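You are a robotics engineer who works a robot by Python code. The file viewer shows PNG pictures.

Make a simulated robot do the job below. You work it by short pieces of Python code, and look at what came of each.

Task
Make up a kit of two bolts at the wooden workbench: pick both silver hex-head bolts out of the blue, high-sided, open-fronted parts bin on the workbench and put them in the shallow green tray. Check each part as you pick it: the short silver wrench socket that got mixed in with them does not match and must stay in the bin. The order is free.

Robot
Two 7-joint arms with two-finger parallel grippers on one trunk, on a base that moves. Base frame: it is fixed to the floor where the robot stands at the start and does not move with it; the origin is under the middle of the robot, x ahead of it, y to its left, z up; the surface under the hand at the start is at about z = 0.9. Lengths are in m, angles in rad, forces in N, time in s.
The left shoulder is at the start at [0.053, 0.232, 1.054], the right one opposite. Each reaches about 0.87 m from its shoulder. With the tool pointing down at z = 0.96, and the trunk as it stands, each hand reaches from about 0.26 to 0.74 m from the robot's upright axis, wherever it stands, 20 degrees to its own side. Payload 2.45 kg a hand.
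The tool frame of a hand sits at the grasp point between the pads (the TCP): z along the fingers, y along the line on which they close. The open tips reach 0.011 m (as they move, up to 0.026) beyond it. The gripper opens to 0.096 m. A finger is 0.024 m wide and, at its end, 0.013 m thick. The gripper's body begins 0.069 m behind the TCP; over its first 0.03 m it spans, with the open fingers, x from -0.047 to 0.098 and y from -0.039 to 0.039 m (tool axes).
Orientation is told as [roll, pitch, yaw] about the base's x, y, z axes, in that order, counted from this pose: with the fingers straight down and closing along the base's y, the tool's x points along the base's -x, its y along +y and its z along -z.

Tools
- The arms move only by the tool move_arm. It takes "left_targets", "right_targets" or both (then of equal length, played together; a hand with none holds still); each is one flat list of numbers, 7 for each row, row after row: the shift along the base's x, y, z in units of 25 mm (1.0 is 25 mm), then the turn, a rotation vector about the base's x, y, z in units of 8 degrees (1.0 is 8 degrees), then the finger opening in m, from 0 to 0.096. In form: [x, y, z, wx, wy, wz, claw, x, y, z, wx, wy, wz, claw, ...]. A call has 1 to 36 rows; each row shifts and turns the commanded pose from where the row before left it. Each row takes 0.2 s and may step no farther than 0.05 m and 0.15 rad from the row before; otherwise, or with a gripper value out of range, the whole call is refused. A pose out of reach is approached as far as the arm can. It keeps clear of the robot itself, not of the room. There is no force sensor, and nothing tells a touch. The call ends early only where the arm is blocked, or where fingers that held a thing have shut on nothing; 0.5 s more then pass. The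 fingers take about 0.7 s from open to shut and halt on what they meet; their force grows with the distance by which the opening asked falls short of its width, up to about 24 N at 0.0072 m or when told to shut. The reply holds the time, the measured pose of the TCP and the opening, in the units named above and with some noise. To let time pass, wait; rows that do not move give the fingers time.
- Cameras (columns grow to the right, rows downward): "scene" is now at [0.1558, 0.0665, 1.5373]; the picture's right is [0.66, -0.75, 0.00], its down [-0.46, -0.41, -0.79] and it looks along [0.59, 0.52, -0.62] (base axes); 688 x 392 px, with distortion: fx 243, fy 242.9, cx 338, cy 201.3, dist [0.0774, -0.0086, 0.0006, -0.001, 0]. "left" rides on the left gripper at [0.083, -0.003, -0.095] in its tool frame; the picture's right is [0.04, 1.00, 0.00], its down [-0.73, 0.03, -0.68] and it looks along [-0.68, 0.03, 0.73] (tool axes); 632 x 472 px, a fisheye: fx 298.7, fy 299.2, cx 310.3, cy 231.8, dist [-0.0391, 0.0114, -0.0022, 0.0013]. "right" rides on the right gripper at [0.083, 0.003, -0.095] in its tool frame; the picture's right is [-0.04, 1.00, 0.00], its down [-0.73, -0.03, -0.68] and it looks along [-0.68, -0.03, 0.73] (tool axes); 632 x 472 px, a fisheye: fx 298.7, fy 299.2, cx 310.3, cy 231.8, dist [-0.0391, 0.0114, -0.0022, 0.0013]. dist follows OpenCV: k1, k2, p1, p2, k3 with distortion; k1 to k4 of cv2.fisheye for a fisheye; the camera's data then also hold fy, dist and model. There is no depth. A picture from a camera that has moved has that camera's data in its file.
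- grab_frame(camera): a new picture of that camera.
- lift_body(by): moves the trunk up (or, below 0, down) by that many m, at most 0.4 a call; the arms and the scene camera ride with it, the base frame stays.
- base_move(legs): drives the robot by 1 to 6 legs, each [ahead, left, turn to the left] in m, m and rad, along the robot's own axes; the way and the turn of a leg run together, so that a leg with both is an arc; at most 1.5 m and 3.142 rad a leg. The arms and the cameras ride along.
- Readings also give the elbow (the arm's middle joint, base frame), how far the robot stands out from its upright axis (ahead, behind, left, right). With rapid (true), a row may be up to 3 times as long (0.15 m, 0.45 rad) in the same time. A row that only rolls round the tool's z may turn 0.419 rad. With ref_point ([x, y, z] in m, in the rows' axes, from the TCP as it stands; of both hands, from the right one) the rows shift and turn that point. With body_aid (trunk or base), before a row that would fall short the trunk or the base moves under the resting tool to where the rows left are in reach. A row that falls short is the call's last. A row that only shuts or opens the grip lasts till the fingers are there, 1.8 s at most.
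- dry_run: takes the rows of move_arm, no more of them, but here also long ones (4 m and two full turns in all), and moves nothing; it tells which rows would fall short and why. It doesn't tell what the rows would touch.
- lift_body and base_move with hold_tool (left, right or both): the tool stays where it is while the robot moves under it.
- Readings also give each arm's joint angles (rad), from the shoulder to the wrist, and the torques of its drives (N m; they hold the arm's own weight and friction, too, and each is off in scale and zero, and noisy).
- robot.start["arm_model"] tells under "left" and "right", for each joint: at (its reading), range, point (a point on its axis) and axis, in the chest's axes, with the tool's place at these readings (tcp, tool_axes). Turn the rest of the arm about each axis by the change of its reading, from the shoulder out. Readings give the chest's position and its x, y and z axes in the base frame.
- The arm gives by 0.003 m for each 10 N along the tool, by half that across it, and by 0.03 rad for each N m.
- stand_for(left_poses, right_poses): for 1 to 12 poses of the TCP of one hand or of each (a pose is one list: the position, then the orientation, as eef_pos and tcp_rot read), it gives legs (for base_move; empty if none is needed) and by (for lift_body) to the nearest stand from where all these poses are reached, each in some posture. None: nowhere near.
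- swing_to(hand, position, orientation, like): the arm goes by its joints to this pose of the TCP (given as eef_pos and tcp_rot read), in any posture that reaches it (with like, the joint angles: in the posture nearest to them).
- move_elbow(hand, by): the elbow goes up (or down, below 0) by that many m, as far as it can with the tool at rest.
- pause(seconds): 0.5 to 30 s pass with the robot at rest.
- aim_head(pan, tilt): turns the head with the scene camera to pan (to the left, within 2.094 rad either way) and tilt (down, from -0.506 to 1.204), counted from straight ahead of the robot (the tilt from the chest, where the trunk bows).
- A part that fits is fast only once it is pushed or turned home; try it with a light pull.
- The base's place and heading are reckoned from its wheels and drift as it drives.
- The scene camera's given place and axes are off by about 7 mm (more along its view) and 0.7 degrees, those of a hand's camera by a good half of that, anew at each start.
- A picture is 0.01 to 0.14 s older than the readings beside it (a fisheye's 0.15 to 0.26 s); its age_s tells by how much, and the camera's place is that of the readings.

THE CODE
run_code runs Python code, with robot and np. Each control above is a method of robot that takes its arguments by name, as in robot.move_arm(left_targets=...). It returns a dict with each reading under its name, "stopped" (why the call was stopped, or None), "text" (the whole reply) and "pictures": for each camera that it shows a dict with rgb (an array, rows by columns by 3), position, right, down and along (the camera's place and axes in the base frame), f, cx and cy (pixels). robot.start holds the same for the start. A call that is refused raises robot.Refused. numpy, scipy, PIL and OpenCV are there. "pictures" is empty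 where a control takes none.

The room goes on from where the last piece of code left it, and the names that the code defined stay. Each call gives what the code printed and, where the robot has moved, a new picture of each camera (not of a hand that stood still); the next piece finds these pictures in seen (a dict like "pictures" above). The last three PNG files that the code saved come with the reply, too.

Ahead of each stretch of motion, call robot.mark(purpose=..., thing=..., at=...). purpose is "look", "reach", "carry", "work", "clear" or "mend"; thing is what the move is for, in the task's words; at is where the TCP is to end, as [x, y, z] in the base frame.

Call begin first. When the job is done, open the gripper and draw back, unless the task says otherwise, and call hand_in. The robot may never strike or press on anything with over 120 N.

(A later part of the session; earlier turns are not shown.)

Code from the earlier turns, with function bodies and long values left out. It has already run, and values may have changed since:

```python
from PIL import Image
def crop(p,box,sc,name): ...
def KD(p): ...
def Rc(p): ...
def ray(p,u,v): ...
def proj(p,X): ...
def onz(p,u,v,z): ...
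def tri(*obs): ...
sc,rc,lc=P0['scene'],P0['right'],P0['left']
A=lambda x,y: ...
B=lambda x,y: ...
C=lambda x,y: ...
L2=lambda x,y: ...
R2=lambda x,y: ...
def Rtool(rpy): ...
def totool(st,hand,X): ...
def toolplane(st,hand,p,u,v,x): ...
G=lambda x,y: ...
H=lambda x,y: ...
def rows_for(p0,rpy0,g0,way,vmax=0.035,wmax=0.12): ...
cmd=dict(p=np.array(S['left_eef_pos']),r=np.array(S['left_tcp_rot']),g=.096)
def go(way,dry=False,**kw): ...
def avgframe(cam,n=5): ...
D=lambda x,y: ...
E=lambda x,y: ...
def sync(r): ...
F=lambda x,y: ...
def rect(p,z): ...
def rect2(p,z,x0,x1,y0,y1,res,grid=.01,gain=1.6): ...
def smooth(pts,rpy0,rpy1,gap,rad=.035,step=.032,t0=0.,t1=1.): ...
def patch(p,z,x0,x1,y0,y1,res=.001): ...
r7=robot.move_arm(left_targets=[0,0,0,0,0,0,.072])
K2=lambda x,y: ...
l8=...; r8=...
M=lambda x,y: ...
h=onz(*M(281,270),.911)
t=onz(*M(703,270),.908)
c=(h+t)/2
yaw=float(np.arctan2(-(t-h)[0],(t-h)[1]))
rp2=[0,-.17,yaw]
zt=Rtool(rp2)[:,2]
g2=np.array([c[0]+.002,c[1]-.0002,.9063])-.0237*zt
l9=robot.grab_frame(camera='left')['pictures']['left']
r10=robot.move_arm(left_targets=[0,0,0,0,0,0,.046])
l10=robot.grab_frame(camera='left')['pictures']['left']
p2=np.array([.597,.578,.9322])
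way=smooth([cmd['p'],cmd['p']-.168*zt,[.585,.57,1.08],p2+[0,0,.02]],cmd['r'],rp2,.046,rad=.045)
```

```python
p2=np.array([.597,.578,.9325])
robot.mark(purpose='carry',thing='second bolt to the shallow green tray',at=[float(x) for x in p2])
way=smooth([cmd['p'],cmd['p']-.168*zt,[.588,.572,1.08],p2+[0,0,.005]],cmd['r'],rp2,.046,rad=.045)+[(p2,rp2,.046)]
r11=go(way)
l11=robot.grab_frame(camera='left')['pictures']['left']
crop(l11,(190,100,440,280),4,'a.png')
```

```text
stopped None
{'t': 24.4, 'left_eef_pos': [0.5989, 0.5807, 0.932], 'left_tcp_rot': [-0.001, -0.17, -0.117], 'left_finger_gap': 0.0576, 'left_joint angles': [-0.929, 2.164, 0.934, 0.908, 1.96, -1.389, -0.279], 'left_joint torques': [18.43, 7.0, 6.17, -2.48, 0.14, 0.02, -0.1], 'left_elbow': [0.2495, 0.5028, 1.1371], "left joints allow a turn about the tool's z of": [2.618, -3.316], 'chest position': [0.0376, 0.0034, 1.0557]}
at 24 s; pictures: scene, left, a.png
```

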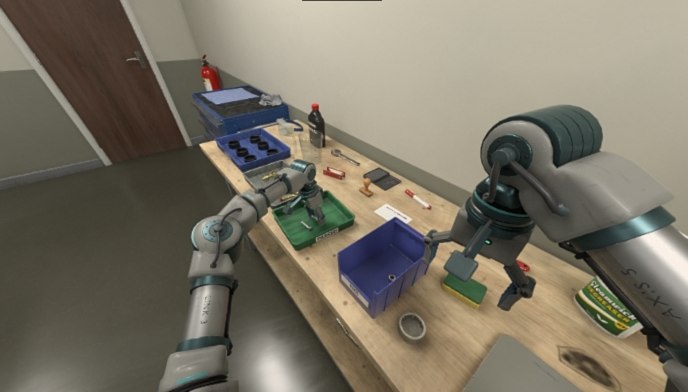

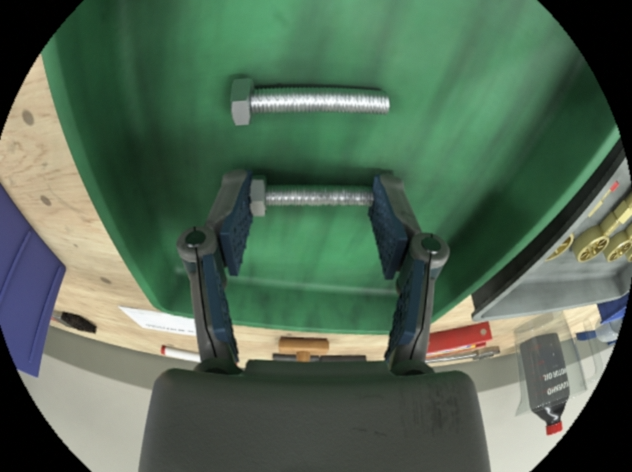

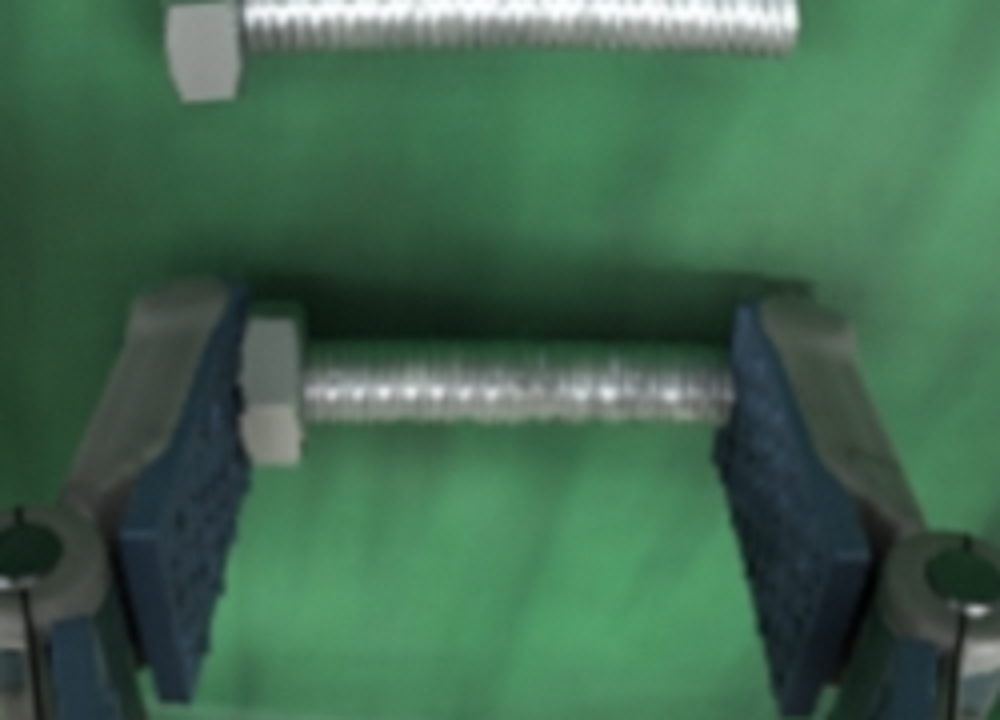

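```python
end=[.47,.54,1.11]
robot.mark(purpose='clear',thing='both bolts in the green tray',at=end)
r12=robot.move_arm(left_targets=[0,0,0,0,0,0,.075]);print(r12['left_finger_gap'])
sync(r12)
r13=go(smooth([cmd['p'],cmd['p']-.10*zt,end],cmd['r'],rp2,.096,rad=.045))
lf=robot.grab_frame(camera='left')['pictures']['left'];sf=robot.grab_frame(camera='scene')['pictures']['scene'];rf=robot.grab_frame(camera='right')['pictures']['right']
crop(sf,(260,170,460,340),5,'a.png');crop(rf,(340,50,632,270),4,'b.png')
Image.fromarray(np.clip(np.abs(sf['rgb'].astype(int)-sc['rgb'].astype(int))*3,0,255).astype(np.uint8)).resize((1376,784)).save('c.png')
```

```text
0.0754
stopped None
{'t': 27.5, 'left_eef_pos': [0.4672, 0.5399, 1.1093], 'left_tcp_rot': [0.002, -0.174, -0.118], 'left_finger_gap': 0.0962, 'left_joint angles': [-0.374, 1.944, 0.972, 1.367, 1.826, -1.843, -0.002], 'left_joint torques': [11.3, 14.43, 7.41, -0.93, 0.11, 0.04, -0.13], 'left_elbow': [0.1399, 0.542, 1.1732], "left joints allow a turn about the tool's z of": [2.967, -2.967], 'chest position': [0.0372, 0.0046, 1.0551]}
at 27 s; pictures: scene, left, a.png, b.png, c.png
```

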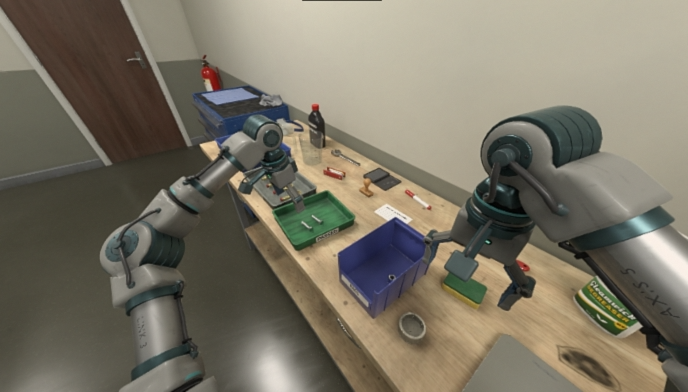

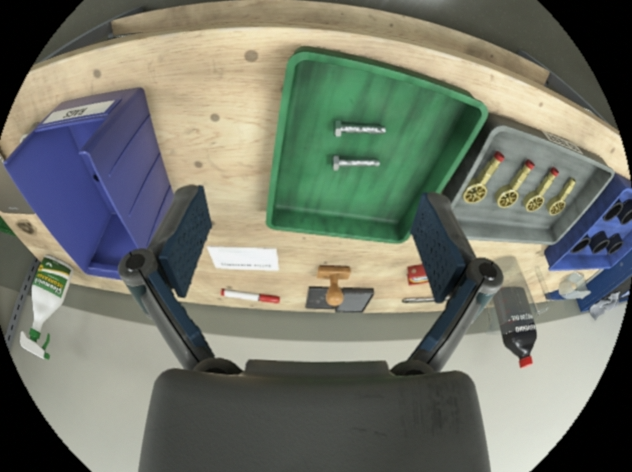

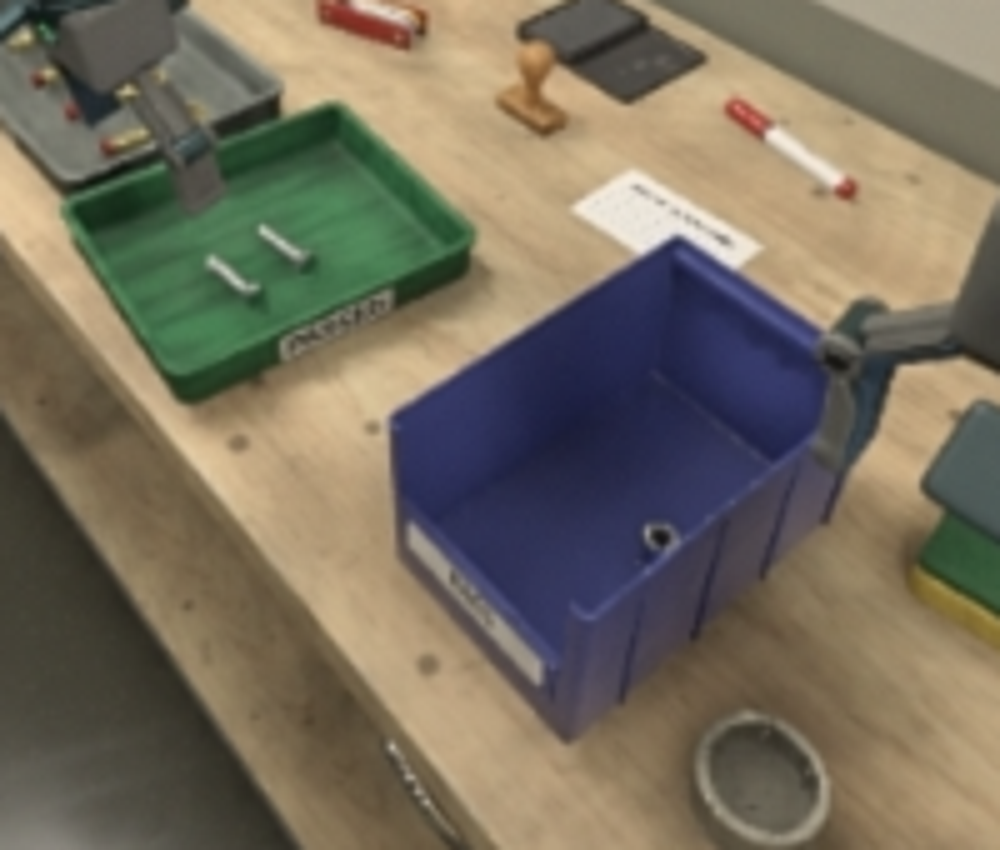

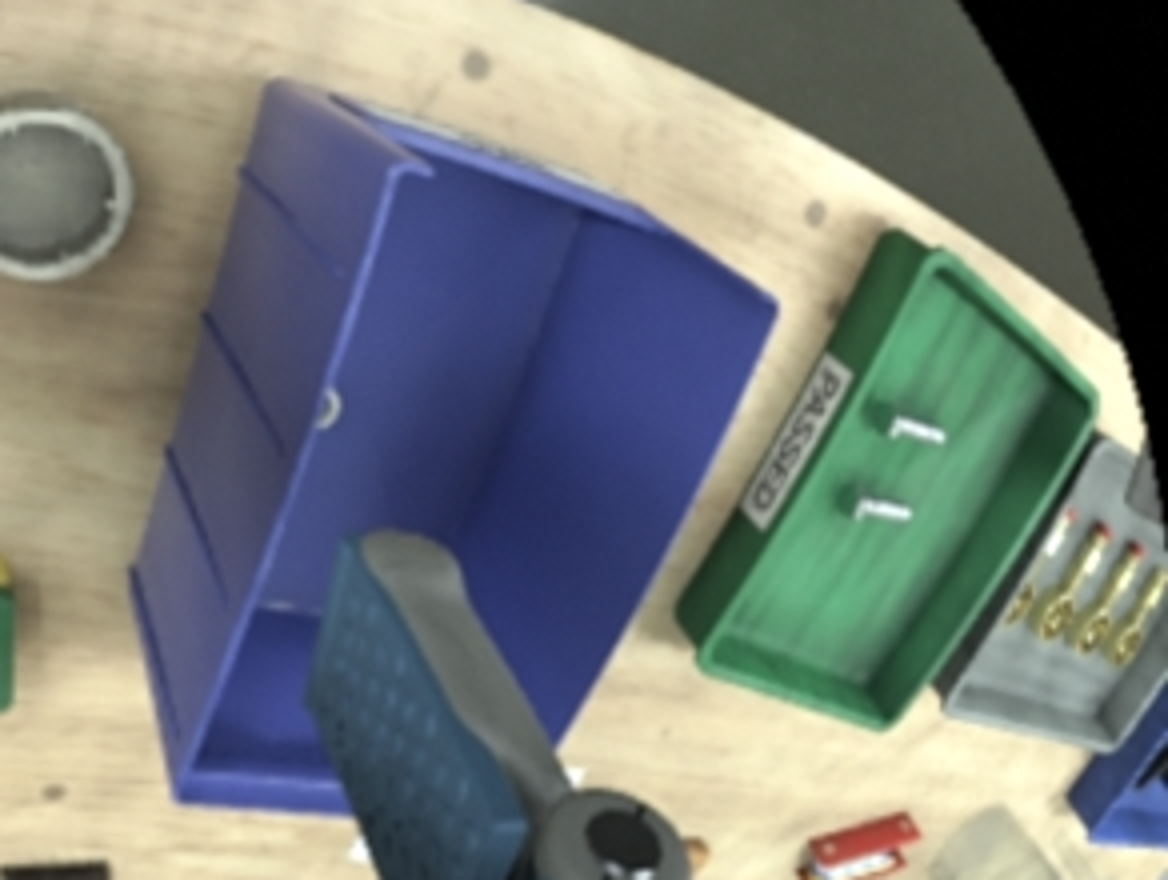

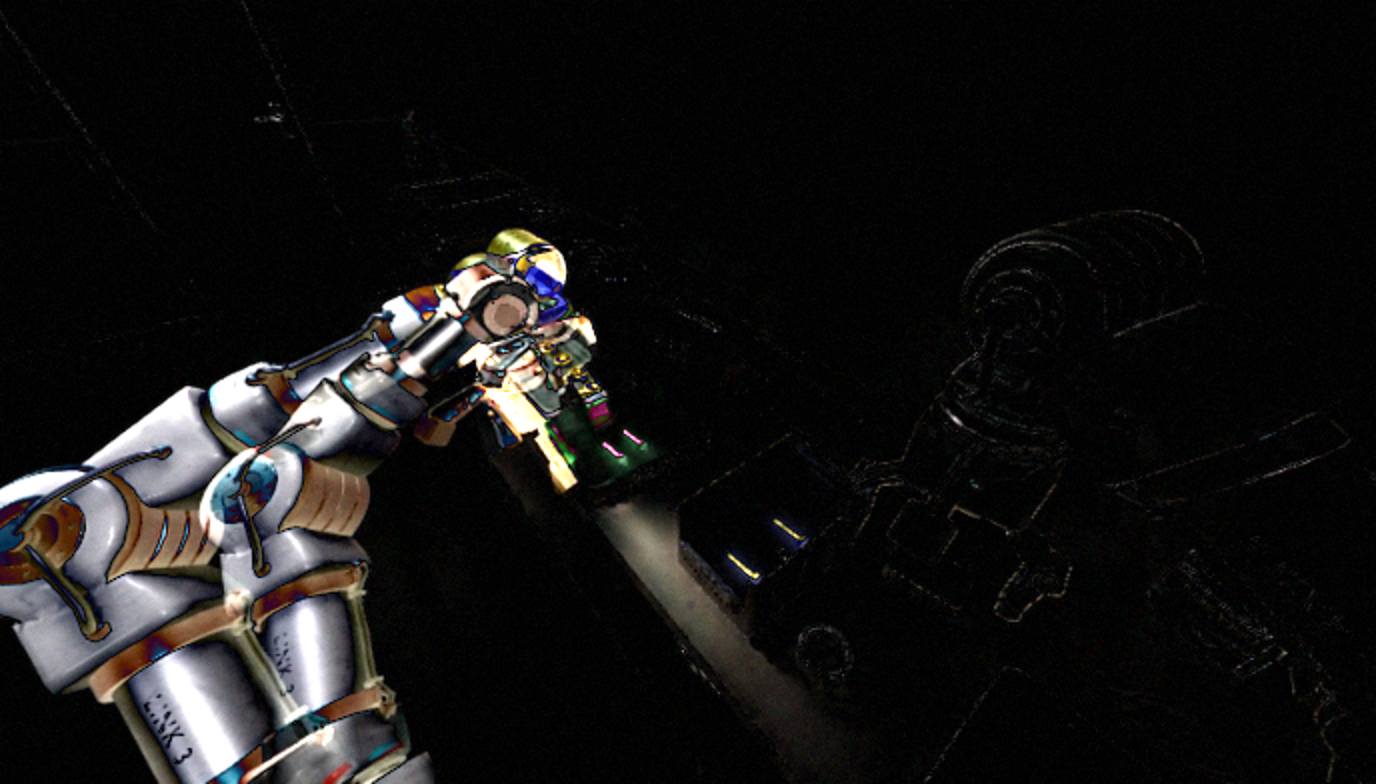

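Request:
hand_in()

```text
Handed in.
```

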